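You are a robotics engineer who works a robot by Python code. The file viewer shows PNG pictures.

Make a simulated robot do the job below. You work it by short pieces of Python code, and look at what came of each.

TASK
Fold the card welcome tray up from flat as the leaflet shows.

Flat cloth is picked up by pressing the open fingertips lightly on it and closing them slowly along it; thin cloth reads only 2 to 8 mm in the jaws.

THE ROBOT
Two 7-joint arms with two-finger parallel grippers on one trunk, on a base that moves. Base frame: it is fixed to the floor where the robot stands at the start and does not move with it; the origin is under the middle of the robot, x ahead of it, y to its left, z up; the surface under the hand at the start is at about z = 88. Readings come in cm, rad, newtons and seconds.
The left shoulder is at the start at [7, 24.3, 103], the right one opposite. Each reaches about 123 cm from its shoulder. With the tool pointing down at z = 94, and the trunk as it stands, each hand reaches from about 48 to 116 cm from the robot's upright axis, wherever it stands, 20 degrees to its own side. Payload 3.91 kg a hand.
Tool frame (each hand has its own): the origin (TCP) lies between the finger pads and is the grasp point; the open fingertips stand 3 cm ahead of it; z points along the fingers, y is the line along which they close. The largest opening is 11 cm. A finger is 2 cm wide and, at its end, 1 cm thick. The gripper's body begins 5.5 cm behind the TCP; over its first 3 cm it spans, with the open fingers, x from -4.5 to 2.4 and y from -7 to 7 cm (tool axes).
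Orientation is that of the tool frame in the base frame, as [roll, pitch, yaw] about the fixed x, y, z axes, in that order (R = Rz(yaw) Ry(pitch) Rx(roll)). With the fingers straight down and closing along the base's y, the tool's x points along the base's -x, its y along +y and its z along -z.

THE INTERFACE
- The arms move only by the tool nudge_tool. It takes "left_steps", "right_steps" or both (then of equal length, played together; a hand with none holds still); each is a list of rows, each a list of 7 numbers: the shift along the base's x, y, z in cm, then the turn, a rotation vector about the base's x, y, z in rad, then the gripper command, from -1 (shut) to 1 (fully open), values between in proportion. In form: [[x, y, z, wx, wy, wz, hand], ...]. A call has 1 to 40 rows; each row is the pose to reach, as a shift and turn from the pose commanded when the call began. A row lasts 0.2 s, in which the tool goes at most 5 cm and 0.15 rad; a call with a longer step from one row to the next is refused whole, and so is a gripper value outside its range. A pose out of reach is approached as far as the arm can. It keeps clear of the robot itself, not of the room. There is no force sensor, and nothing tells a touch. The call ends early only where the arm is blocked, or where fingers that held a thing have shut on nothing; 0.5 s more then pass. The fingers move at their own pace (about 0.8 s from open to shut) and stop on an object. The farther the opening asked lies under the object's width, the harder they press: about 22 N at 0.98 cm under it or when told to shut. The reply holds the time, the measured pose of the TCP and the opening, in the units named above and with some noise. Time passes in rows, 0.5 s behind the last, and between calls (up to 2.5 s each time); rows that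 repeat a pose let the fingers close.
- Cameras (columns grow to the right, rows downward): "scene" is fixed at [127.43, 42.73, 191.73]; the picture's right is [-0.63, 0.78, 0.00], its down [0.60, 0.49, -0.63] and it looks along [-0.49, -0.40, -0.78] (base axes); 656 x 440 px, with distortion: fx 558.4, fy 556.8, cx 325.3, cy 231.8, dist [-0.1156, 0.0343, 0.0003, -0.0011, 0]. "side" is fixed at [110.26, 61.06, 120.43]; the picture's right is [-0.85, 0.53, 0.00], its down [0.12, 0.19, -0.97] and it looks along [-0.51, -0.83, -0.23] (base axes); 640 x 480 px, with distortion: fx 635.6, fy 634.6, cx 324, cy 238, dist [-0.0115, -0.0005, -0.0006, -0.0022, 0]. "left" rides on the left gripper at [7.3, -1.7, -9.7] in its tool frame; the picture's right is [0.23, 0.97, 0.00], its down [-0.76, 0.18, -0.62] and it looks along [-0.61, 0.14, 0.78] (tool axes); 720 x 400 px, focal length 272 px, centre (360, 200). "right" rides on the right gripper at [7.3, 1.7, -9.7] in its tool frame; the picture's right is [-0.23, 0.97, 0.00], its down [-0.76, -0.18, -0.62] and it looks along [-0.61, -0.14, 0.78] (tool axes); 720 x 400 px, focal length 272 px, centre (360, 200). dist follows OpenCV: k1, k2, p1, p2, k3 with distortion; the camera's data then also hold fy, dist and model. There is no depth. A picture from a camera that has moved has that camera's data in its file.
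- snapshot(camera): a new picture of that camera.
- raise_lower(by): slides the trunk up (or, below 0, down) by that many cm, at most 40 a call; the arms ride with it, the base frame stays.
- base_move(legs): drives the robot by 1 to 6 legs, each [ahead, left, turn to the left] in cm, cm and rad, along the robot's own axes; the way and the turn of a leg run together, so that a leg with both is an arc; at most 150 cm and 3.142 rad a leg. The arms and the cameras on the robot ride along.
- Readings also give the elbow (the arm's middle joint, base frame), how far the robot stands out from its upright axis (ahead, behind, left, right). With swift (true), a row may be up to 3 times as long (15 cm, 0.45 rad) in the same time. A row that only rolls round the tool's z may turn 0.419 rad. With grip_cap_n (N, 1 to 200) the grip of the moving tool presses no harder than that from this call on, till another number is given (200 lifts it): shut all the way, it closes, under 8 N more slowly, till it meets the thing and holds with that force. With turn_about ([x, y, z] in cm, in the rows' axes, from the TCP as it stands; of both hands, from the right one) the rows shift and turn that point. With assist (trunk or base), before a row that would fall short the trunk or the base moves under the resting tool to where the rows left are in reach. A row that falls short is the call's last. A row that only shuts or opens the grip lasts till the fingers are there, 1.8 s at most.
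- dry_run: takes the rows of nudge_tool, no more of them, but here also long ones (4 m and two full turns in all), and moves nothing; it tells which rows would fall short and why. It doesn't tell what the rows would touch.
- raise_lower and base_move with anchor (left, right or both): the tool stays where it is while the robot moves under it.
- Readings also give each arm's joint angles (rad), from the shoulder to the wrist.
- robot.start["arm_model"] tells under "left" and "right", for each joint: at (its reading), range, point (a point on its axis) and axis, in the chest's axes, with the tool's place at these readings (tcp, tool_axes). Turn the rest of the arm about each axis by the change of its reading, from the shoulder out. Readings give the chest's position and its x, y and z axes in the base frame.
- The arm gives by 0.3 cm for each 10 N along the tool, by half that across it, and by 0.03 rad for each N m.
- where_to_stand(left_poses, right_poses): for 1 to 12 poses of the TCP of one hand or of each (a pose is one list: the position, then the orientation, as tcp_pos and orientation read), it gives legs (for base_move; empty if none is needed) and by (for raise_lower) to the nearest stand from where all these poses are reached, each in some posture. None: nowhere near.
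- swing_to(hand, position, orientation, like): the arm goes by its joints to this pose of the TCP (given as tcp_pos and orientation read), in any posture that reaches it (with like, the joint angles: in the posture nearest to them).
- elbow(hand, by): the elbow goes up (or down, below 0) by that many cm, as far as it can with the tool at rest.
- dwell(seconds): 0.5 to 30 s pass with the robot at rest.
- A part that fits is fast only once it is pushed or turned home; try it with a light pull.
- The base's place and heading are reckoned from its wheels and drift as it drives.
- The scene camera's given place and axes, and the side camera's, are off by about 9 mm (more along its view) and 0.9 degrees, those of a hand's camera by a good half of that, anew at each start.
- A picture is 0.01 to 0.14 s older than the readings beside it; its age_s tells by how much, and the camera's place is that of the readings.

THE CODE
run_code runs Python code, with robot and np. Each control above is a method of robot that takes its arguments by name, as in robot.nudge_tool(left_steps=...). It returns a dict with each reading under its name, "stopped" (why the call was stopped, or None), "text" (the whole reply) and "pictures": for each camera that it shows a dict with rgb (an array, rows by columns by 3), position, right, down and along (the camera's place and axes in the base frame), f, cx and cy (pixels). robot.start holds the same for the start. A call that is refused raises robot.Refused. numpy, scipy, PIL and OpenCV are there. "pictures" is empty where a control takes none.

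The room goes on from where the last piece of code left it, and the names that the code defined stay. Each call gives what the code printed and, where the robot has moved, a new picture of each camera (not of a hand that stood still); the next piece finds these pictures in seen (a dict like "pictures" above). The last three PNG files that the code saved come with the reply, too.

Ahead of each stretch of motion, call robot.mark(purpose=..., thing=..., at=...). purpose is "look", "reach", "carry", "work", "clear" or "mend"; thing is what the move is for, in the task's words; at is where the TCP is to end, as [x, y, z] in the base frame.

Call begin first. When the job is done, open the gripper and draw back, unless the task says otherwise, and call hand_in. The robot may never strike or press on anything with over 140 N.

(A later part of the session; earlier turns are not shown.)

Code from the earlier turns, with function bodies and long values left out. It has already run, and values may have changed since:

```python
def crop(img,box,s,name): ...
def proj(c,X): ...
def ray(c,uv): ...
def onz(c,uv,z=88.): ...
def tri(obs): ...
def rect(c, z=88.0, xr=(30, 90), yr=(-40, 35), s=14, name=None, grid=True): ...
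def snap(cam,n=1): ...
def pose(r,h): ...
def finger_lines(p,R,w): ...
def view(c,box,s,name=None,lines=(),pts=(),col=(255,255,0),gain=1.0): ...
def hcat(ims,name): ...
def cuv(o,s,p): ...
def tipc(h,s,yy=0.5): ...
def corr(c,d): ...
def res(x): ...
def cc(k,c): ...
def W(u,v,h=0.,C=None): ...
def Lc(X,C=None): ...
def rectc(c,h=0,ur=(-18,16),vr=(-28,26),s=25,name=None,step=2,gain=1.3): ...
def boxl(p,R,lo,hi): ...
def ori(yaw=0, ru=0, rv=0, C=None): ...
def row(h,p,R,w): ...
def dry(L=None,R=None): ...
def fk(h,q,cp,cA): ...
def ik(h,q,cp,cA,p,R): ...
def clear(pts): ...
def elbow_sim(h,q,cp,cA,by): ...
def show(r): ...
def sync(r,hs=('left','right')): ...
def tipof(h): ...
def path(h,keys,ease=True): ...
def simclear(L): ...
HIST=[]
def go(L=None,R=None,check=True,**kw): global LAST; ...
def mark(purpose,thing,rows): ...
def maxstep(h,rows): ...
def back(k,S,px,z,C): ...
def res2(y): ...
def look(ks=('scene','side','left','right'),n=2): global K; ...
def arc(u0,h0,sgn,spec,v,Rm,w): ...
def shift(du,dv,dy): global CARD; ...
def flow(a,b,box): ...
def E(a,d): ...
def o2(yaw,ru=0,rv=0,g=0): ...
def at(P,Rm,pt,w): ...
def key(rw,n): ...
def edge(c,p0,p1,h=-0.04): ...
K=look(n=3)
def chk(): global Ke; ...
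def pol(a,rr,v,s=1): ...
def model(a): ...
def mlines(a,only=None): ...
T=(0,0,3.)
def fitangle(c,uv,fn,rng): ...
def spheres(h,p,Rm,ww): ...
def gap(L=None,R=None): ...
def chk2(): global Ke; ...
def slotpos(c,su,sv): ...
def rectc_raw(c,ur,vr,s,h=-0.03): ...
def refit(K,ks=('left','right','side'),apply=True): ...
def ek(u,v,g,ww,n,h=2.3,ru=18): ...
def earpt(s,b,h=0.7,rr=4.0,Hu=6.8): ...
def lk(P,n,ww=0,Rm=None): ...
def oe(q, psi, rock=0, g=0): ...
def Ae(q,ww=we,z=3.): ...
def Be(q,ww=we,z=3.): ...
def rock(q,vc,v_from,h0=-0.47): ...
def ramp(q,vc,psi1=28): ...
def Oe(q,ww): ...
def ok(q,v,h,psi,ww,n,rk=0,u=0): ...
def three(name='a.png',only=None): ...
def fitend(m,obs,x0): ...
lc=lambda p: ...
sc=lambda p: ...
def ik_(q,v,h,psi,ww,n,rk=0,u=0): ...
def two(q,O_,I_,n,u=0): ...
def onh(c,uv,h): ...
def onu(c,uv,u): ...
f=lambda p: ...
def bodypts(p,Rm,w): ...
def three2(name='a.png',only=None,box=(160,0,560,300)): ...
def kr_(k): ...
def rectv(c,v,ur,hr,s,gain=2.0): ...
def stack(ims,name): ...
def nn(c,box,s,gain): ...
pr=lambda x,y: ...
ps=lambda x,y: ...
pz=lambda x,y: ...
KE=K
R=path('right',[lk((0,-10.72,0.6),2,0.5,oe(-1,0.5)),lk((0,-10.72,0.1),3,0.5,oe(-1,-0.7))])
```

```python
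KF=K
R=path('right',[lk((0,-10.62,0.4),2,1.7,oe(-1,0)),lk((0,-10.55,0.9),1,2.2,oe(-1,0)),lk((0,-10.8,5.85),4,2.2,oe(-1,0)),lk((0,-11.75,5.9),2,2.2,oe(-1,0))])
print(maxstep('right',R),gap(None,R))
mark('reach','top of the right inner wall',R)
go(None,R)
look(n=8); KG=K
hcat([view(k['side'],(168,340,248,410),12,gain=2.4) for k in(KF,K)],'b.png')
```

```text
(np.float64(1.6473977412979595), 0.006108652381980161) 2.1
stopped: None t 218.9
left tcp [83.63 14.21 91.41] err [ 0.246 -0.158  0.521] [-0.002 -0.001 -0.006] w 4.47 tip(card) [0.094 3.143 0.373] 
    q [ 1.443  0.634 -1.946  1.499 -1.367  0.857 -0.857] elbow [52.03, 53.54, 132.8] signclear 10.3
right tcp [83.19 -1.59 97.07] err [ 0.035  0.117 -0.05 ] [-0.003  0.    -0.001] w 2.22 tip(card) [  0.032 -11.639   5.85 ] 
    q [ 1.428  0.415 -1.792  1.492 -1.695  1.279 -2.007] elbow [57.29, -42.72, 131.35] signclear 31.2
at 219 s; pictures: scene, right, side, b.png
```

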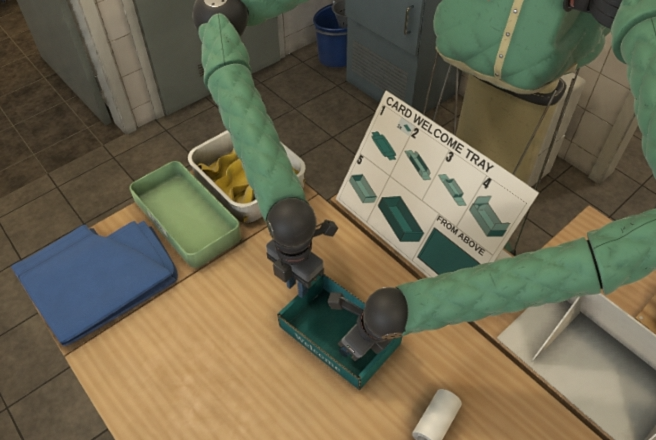

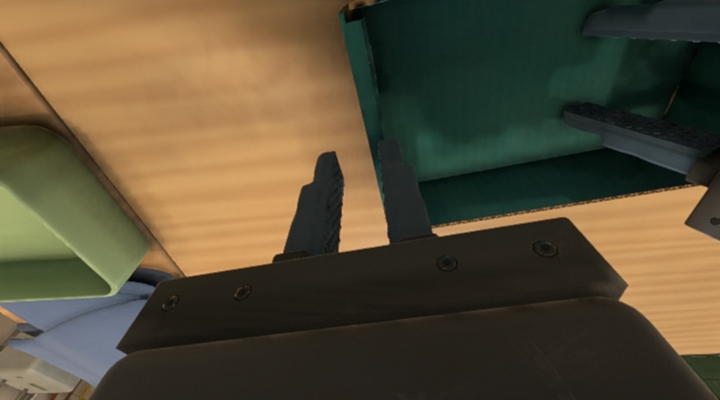

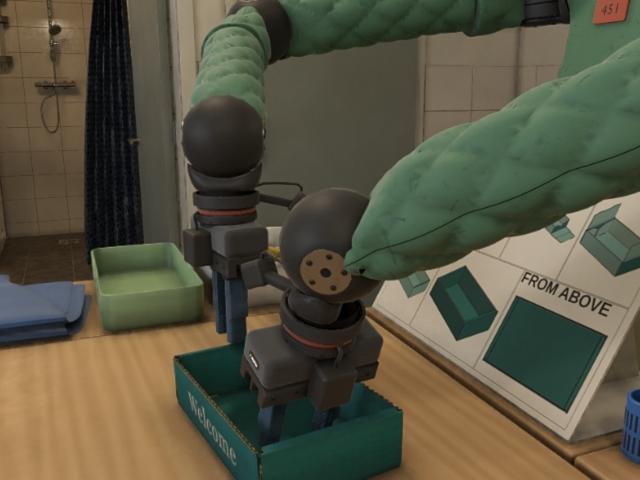

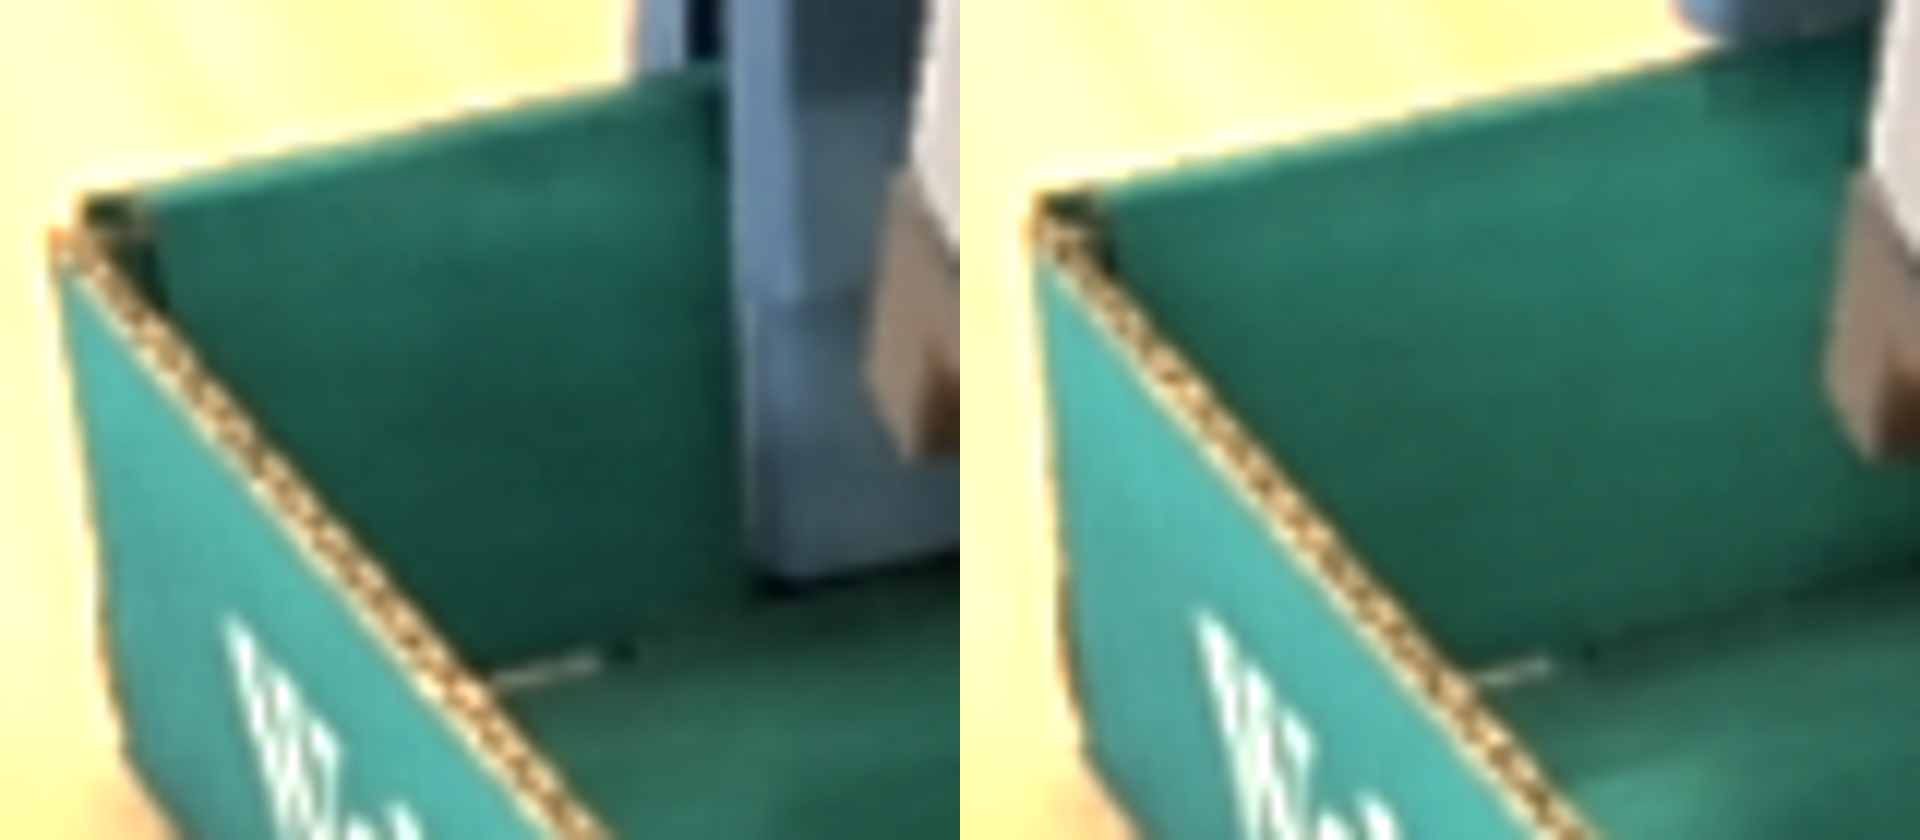

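```python
R=path('right',[lk((0,-11.8,4.65),4,2.2,oe(-1,0))])
mark('work','top of the right inner wall',R)
go(None,R)
look(n=8); KH=K
hcat([view(k['side'],(168,340,248,410),12,gain=2.4) for k in(KG,K)],'b.png')
stack([view(k['side'],(240,390,420,470),10,gain=2.0) for k in (KF,K)],'a.png')
```

```text
stopped: None t 220.0
left tcp [83.63 14.22 91.41] err [ 0.246 -0.148  0.521] [-0.002 -0.003 -0.005] w 4.47 tip(card) [0.103 3.153 0.373] 
    q [ 1.44   0.632 -1.946  1.494 -1.365  0.857 -0.86 ] elbow [52.29, 53.45, 132.35] signclear 10.4
right tcp [83.11 -1.7  96.61] err [-0.044  0.057  0.74 ] [ 0.005  0.001 -0.   ] w 2.27 tip(card) [ -0.048 -11.73    5.39 ] 
    q [ 1.419  0.415 -1.791  1.484 -1.695  1.271 -2.016] elbow [57.35, -42.63, 131.27] signclear 31.1
at 220 s; pictures: scene, right, side, b.png, a.png
```

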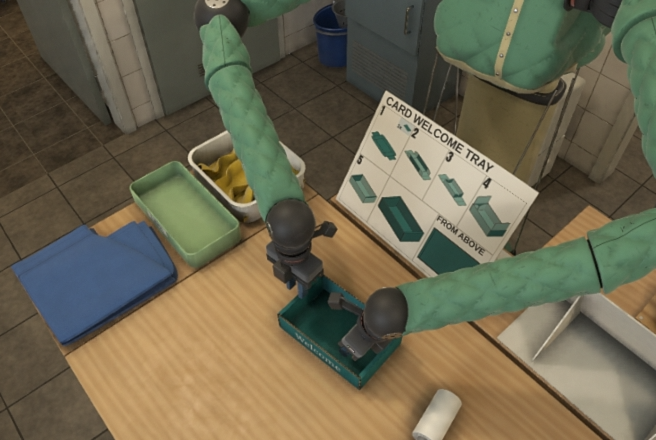

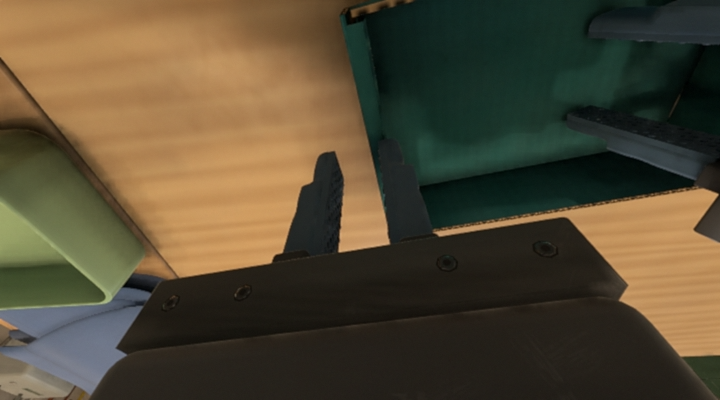

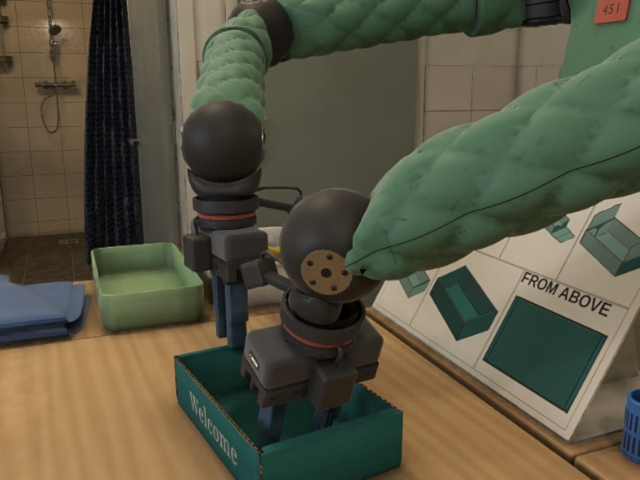

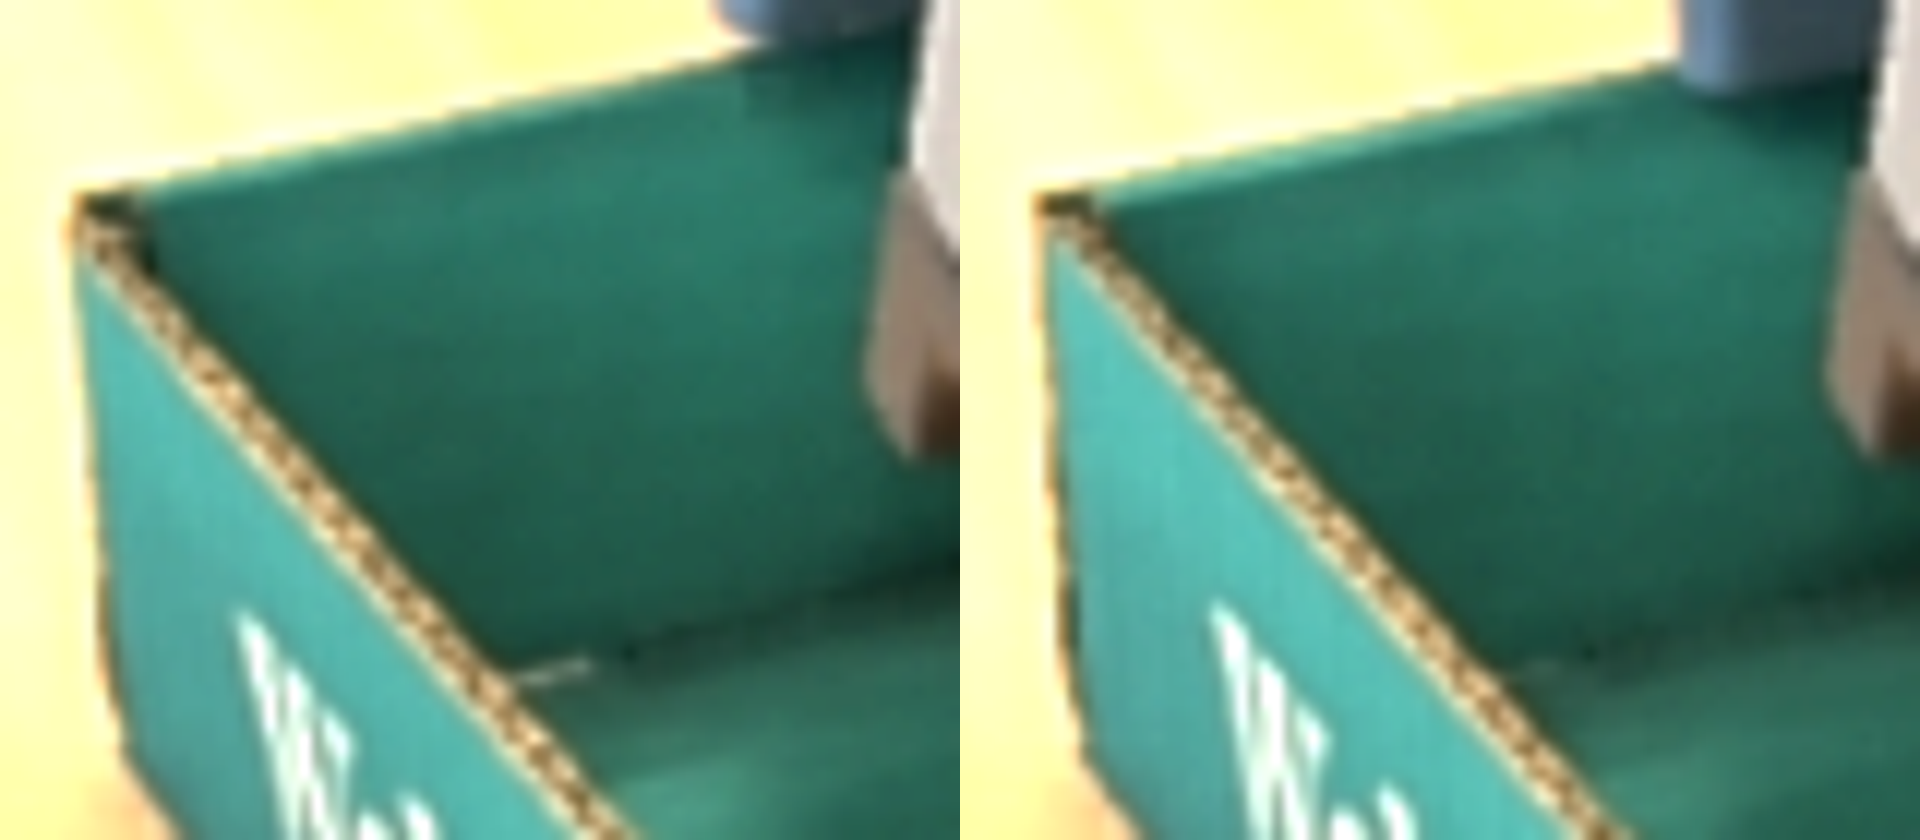

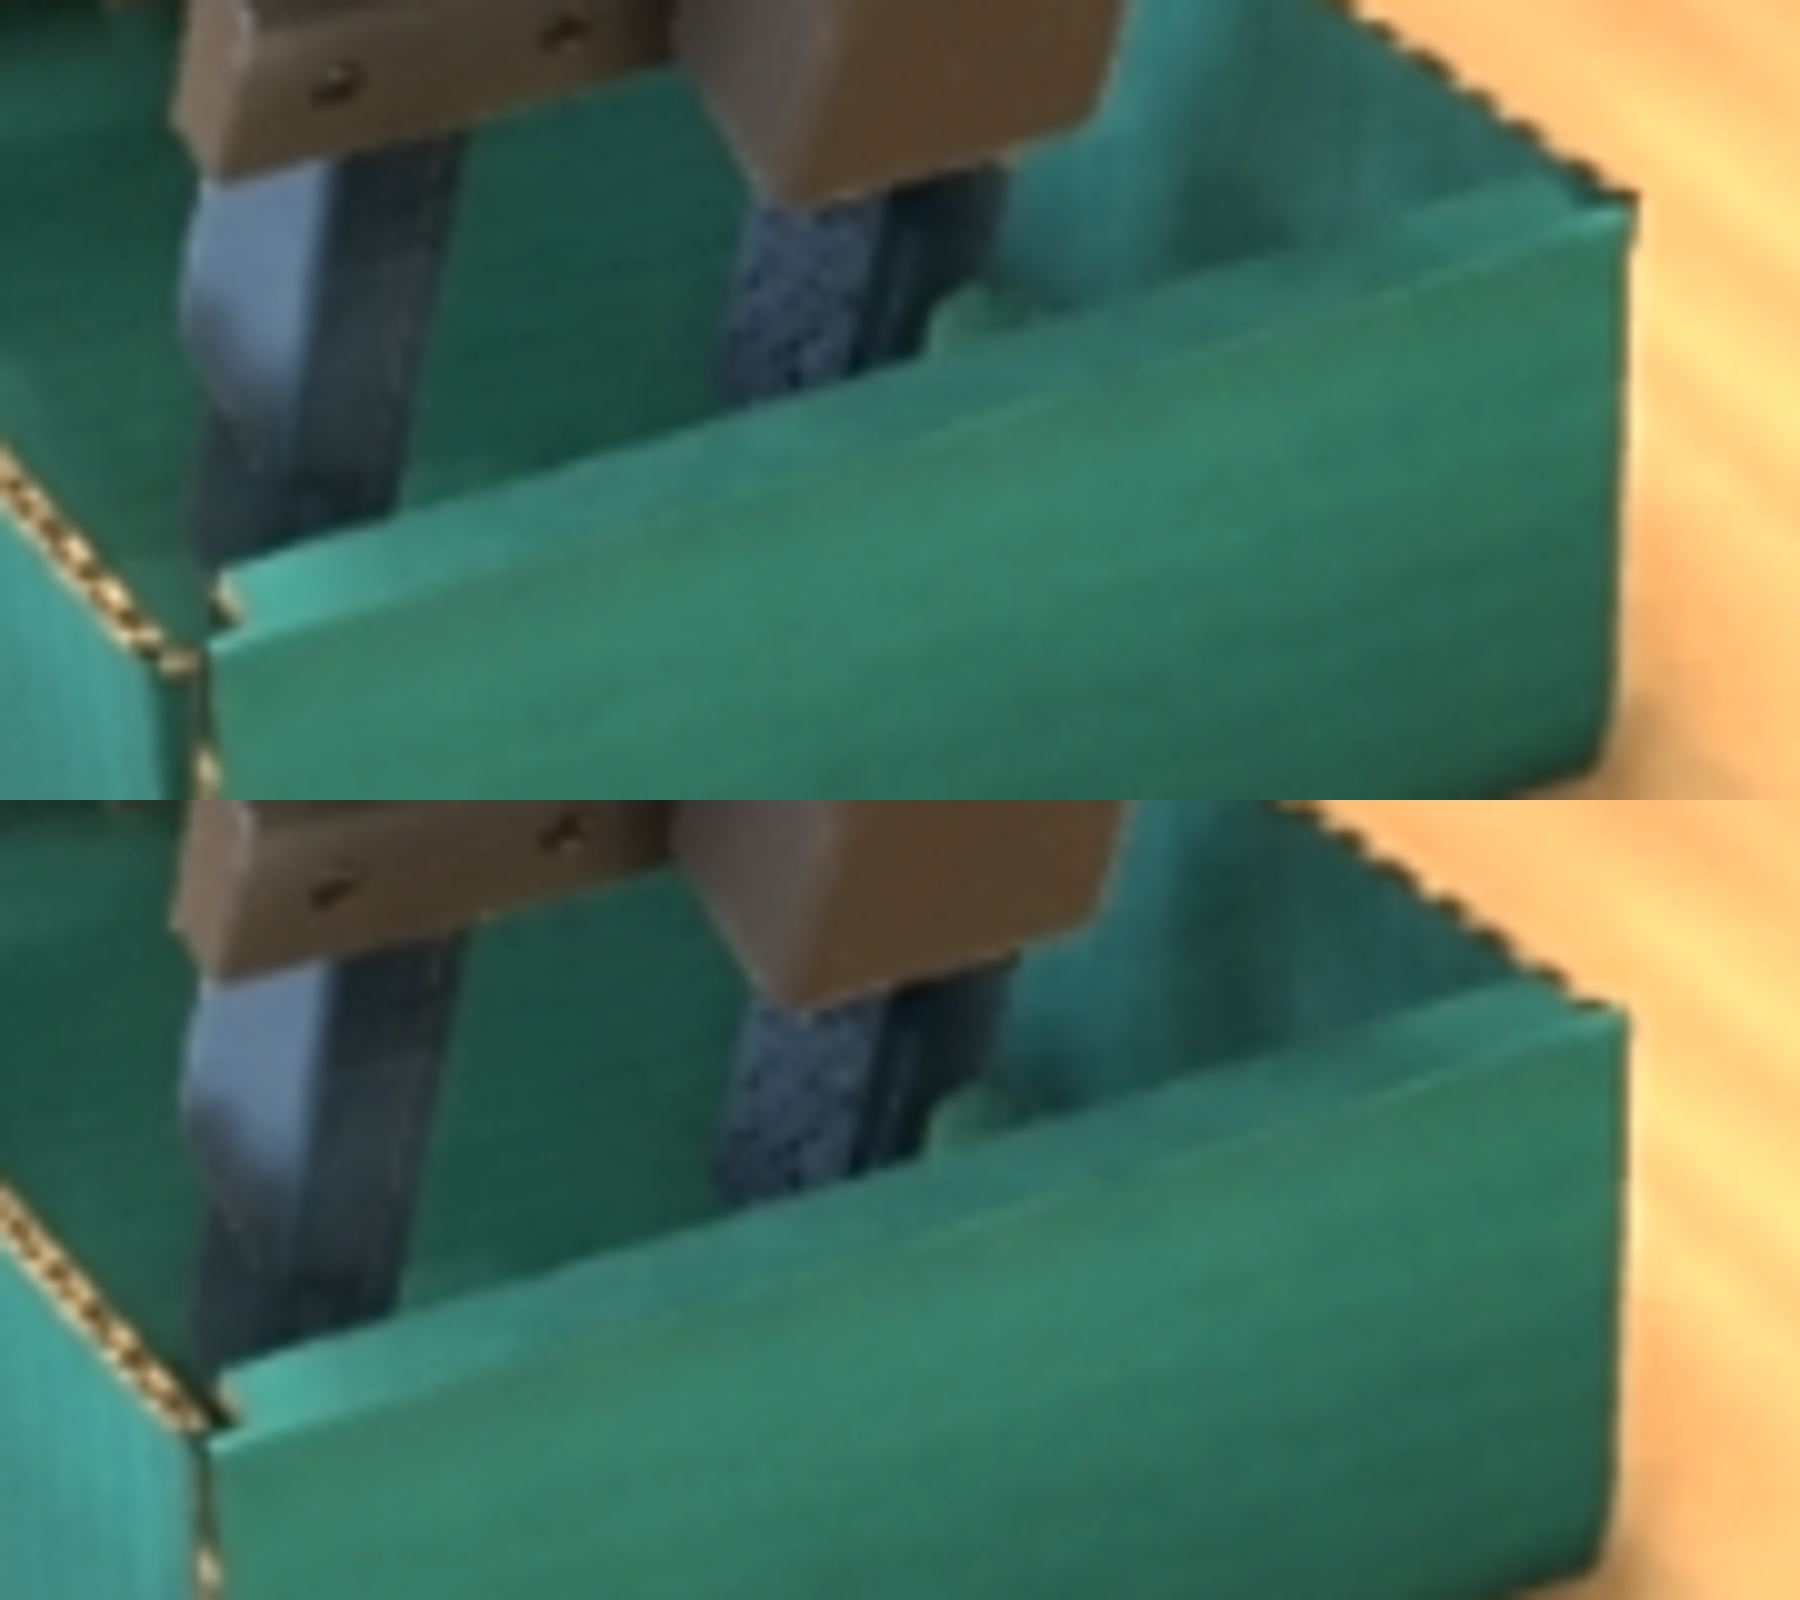

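```python
L=path('left',[key(at((0.05,4.6,2.8),o2(90,-14),T,5.0),3),key(at((0,7.6,6.0),o2(90,-5),T,5.5),3),key(at((-0.1,9.8,6.0),o2(90,0),T,5.5),3)])
print(maxstep('left',L),gap(L),simclear(L))
mark('reach','top of the left inner wall',L)
go(L)
look(n=6); KI=K
view(K['left'],(210,70,500,220),6,'a.png',gain=2.2)
```

```text
(np.float64(1.644558872955), 0.05801141989962097) 3.13 10.203719428526524
stopped: None t 222.4
left tcp [83.6  19.7  97.11] err [ 0.037 -0.139 -0.11 ] [ 0.002 -0.005  0.   ] w 5.37 tip(card) [-0.046  9.668  5.89 ] 
    q [ 1.614  0.62  -2.075  1.569 -1.543  1.087 -0.654] elbow [53.21, 52.91, 139.81] signclear 16.6
right tcp [83.13 -1.66 96.58] err [-0.024  0.097  0.71 ] [0.007 0.002 0.002] w 2.26 tip(card) [ -0.032 -11.683   5.36 ] 
    q [ 1.419  0.417 -1.791  1.487 -1.695  1.269 -2.016] elbow [57.3, -42.93, 130.9] signclear 31.1
at 222 s; pictures: scene, left, side, a.png
```

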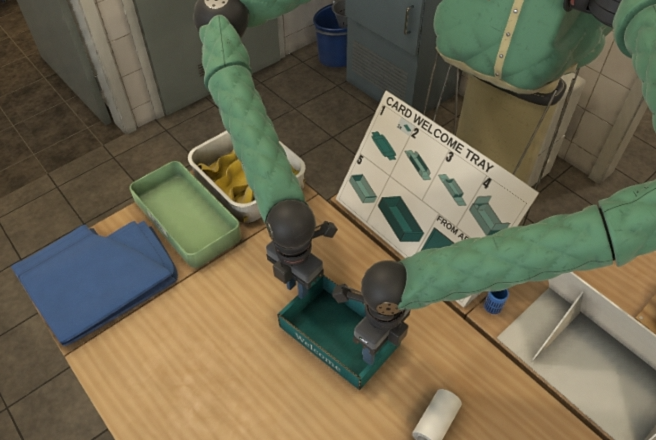

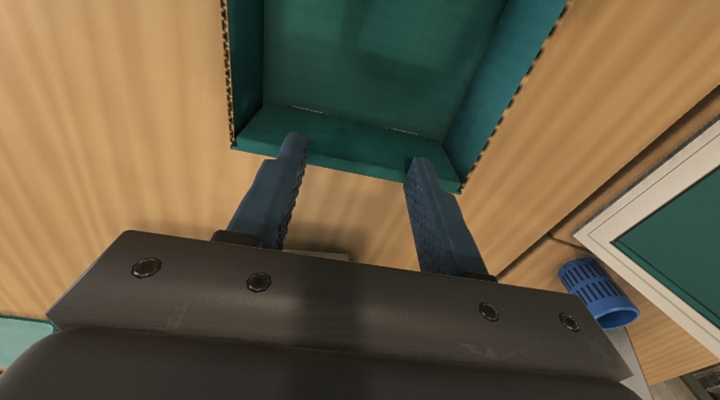

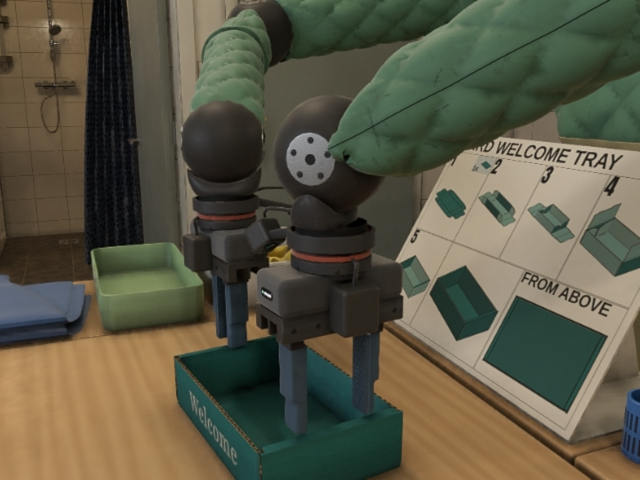

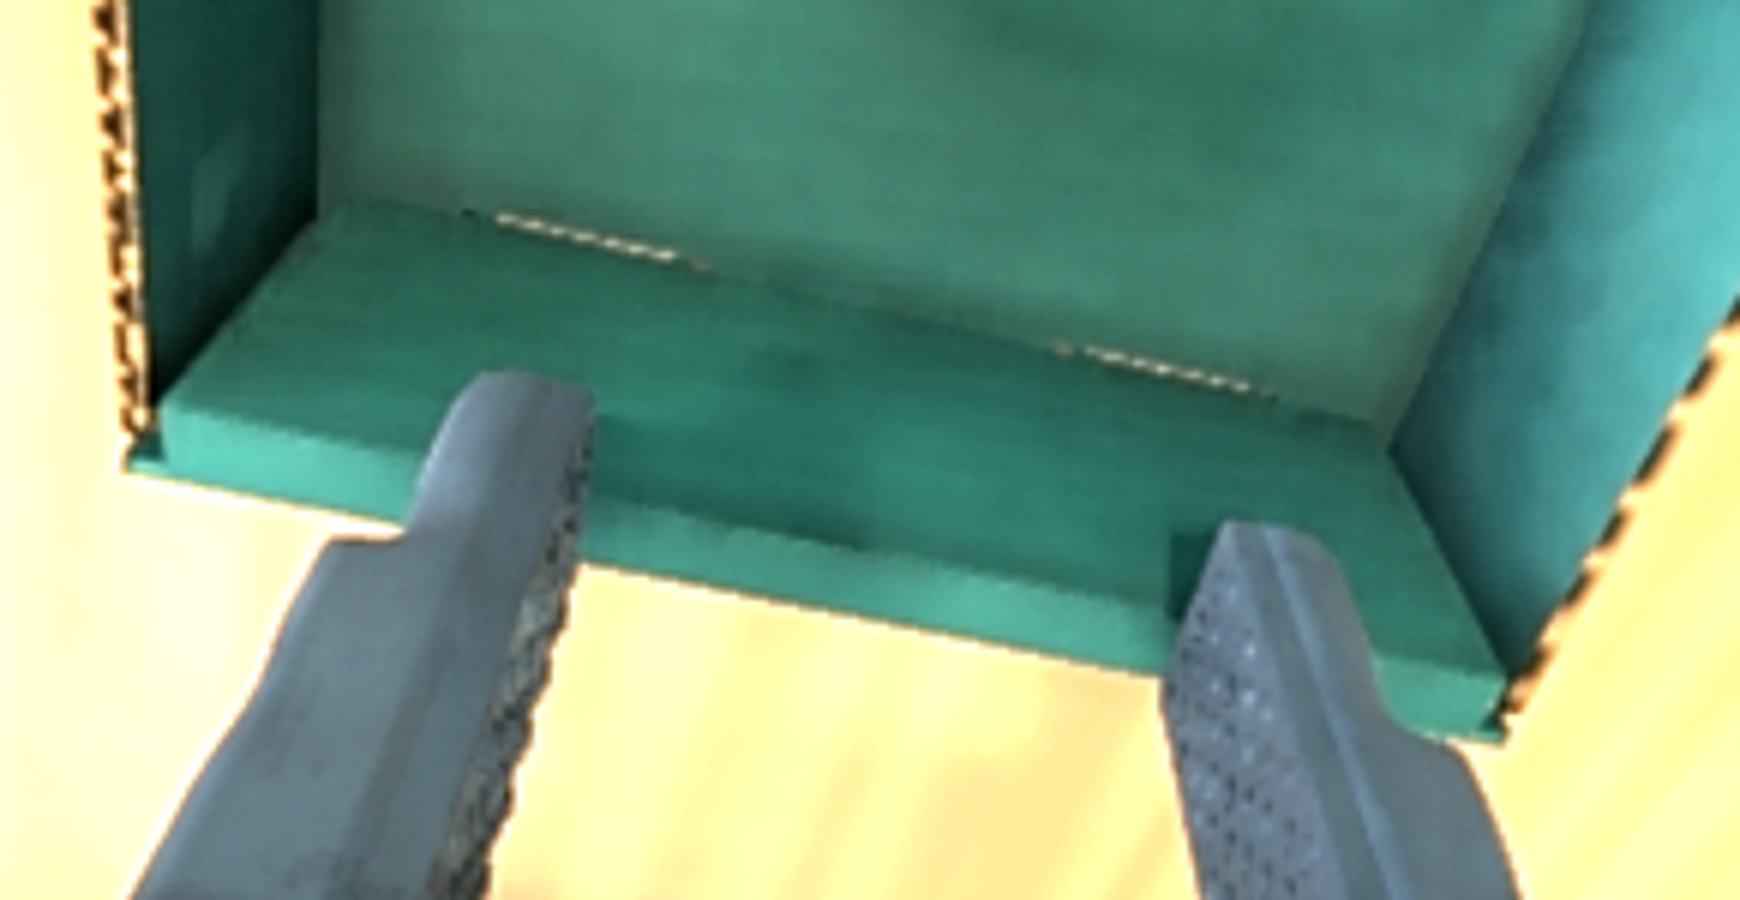

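```python
print(onh(K['left'],np.array([850/6+210-.5,545/6+70-.5]),5.42))
L=path('left',[key(at((-0.15,9.75,4.62),o2(90,0),T,5.5),4)])
mark('work','top of the left inner wall',L)
go(L)
look(n=6); KJ=K
view(K['left'],(210,70,500,220),6,'a.png',gain=2.2)
view(K['side'],(165,320,415,480),7,'b.png',gain=2.2)
```

```text
[ 0.311 10.137  5.42 ]
stopped: None t 223.4
left tcp [83.69 19.67 96.56] err [ 0.178 -0.12   0.72 ] [ 0.004 -0.003 -0.002] w 5.37 tip(card) [0.039 9.646 5.34 ] 
    q [ 1.614  0.609 -2.089  1.557 -1.536  1.075 -0.66 ] elbow [53.04, 52.52, 139.68] signclear 16.5
right tcp [83.12 -1.71 96.58] err [-0.034  0.047  0.71 ] [ 0.009 -0.     0.002] w 2.24 tip(card) [ -0.035 -11.728   5.36 ] 
    q [ 1.426  0.414 -1.803  1.482 -1.688  1.258 -2.016] elbow [57.39, -42.83, 131.43] signclear 31.2
at 224 s; pictures: scene, left, side, a.png, b.png
```

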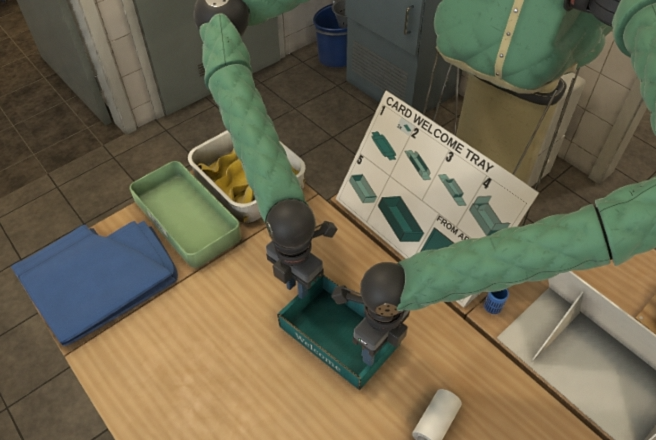

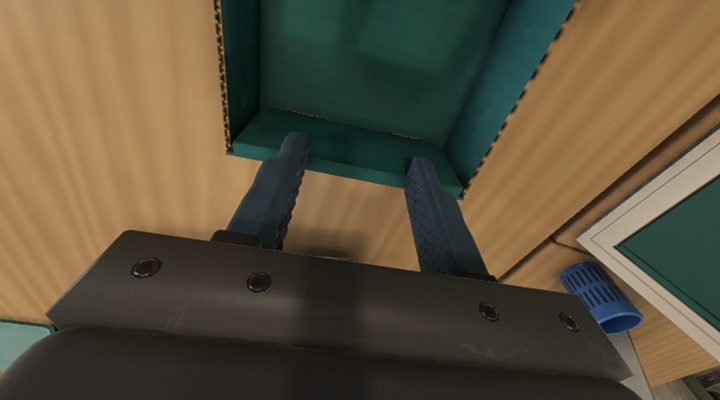

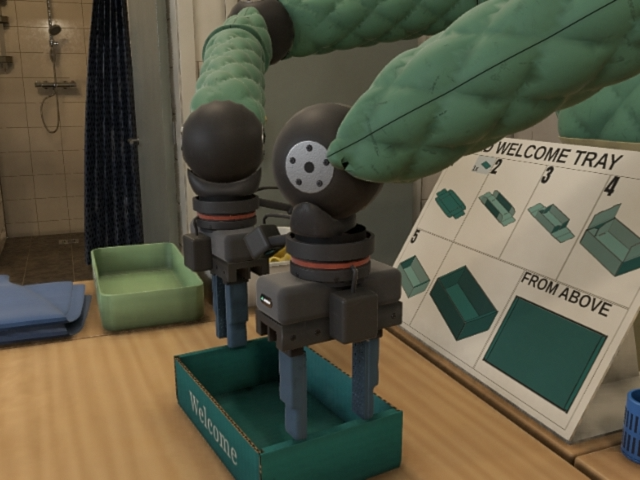

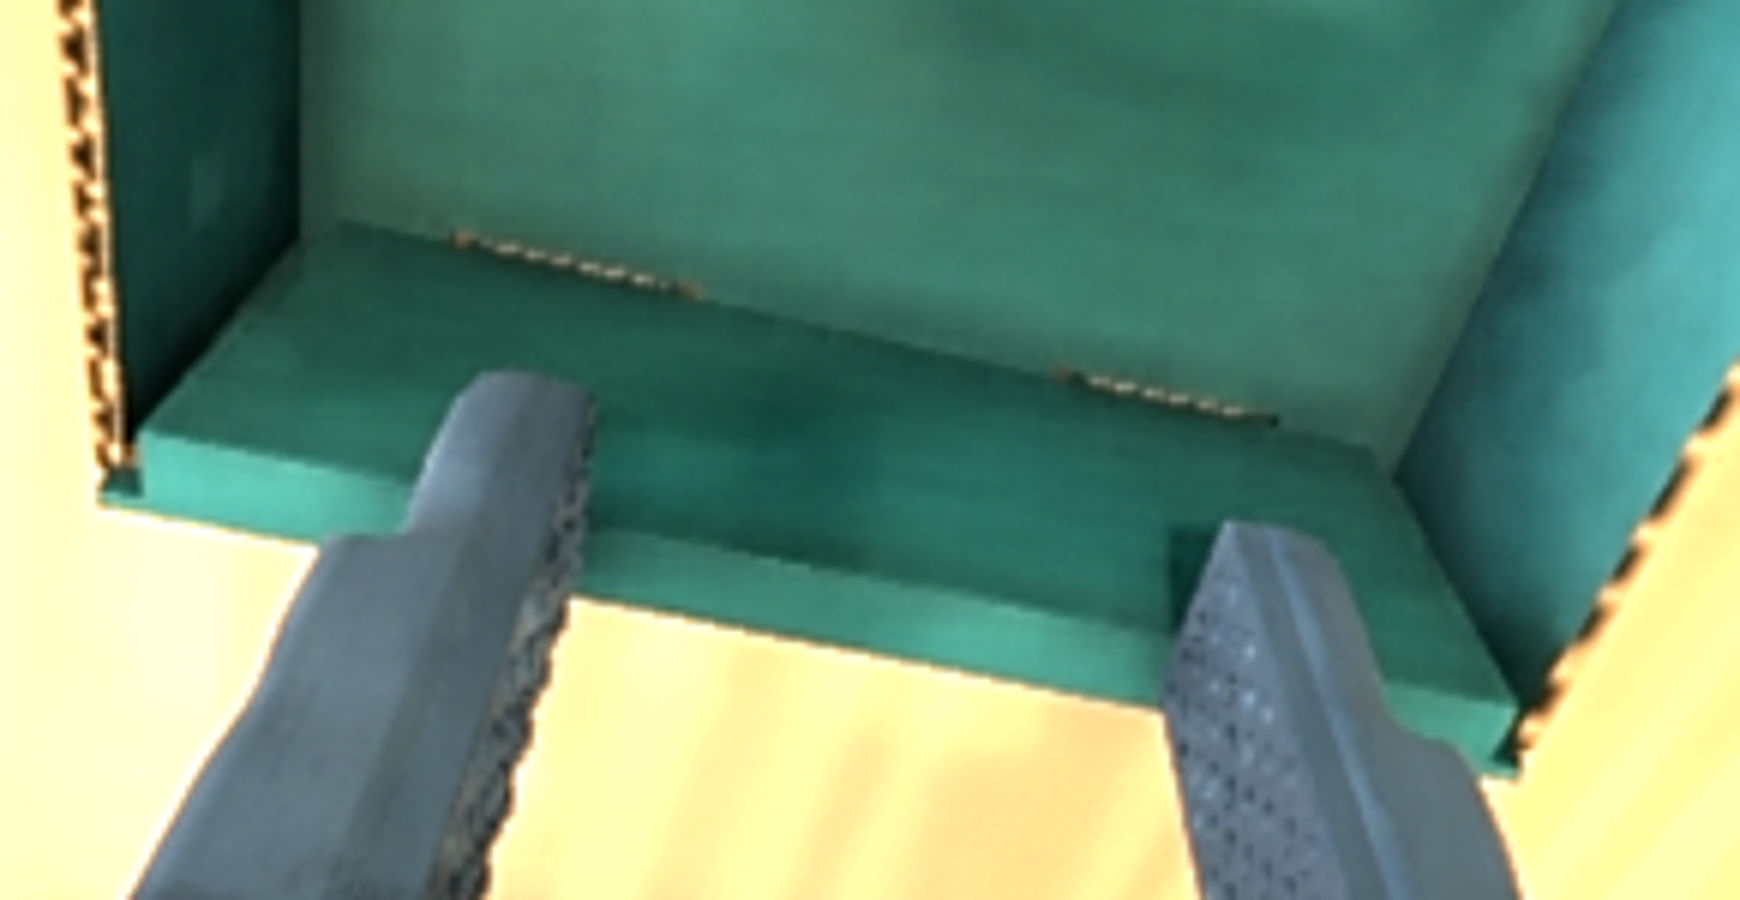

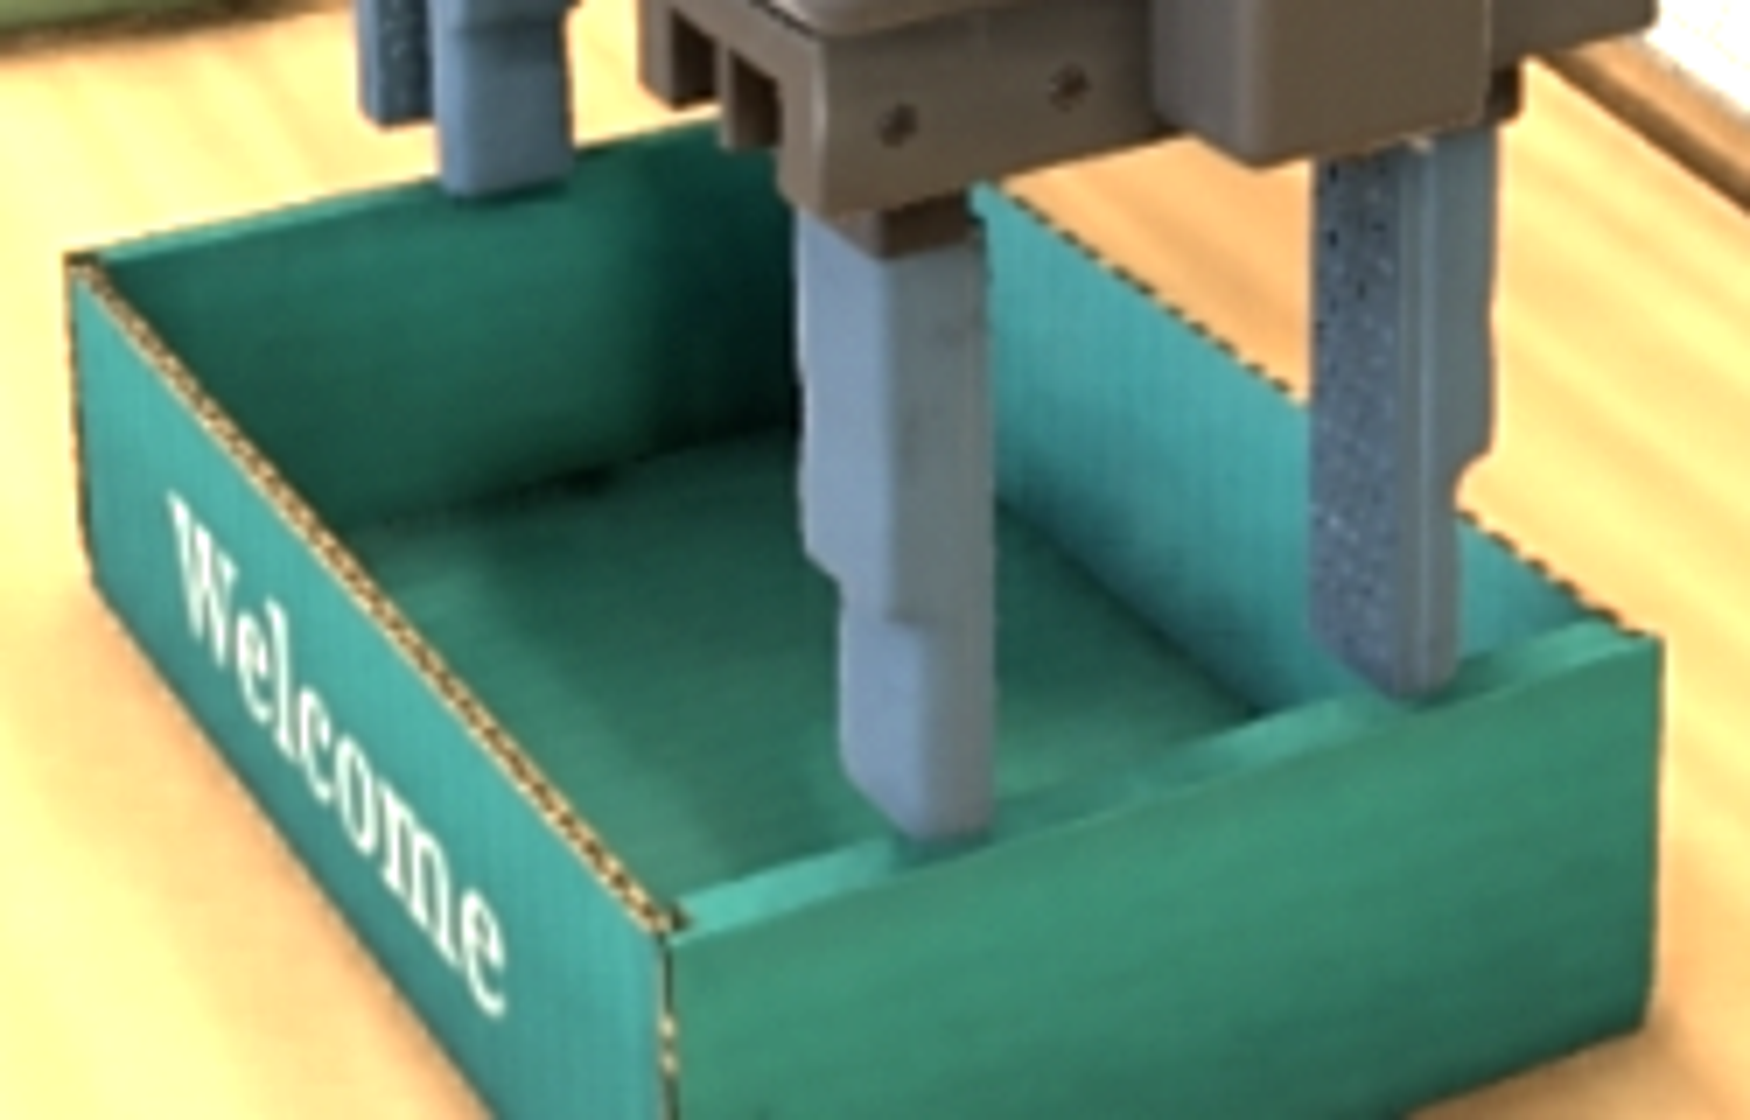

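```python
L=path('left',[key(at((-0.15,9.75,5.3),o2(90,0),T,5.5),3),key(at((-0.15,9.75,7.2),o2(90,0),T,5.5),3)])
R=path('right',[lk((0,-11.8,5.3),3,2.2,oe(-1,0)),lk((0,-11.8,7.2),3,2.2,oe(-1,0))])
mark('clear','card welcome tray',L)
go(L,R)
look(n=8); KK=K
view(K['left'],(210,60,500,210),6,'a.png',gain=2.2)
view(K['side'],(165,320,415,480),7,'b.png',gain=2.2)
stack([view(k['side'],(168,335,298,405),12,gain=2.8) for k in(KJ,K)],'c.png')
```

```text
stopped: None t 225.3
left tcp [83.69 19.71 98.25] err [ 0.178 -0.08  -0.17 ] [ 0.002 -0.005 -0.002] w 5.37 tip(card) [0.044 9.68  7.03 ] 
    q [ 1.637  0.625 -2.08   1.587 -1.532  1.094 -0.651] elbow [52.85, 53.54, 140.76] signclear 17.5
right tcp [83.07 -1.67 98.39] err [-0.084  0.087 -0.03 ] [ 0.002 -0.001 -0.003] w 2.24 tip(card) [ -0.083 -11.71    7.17 ] 
    q [ 1.45   0.422 -1.796  1.51  -1.679  1.285 -2.   ] elbow [57.4, -43.07, 132.65] signclear 31.6
at 225 s; pictures: scene, right, left, side, a.png, b.png, c.png
```

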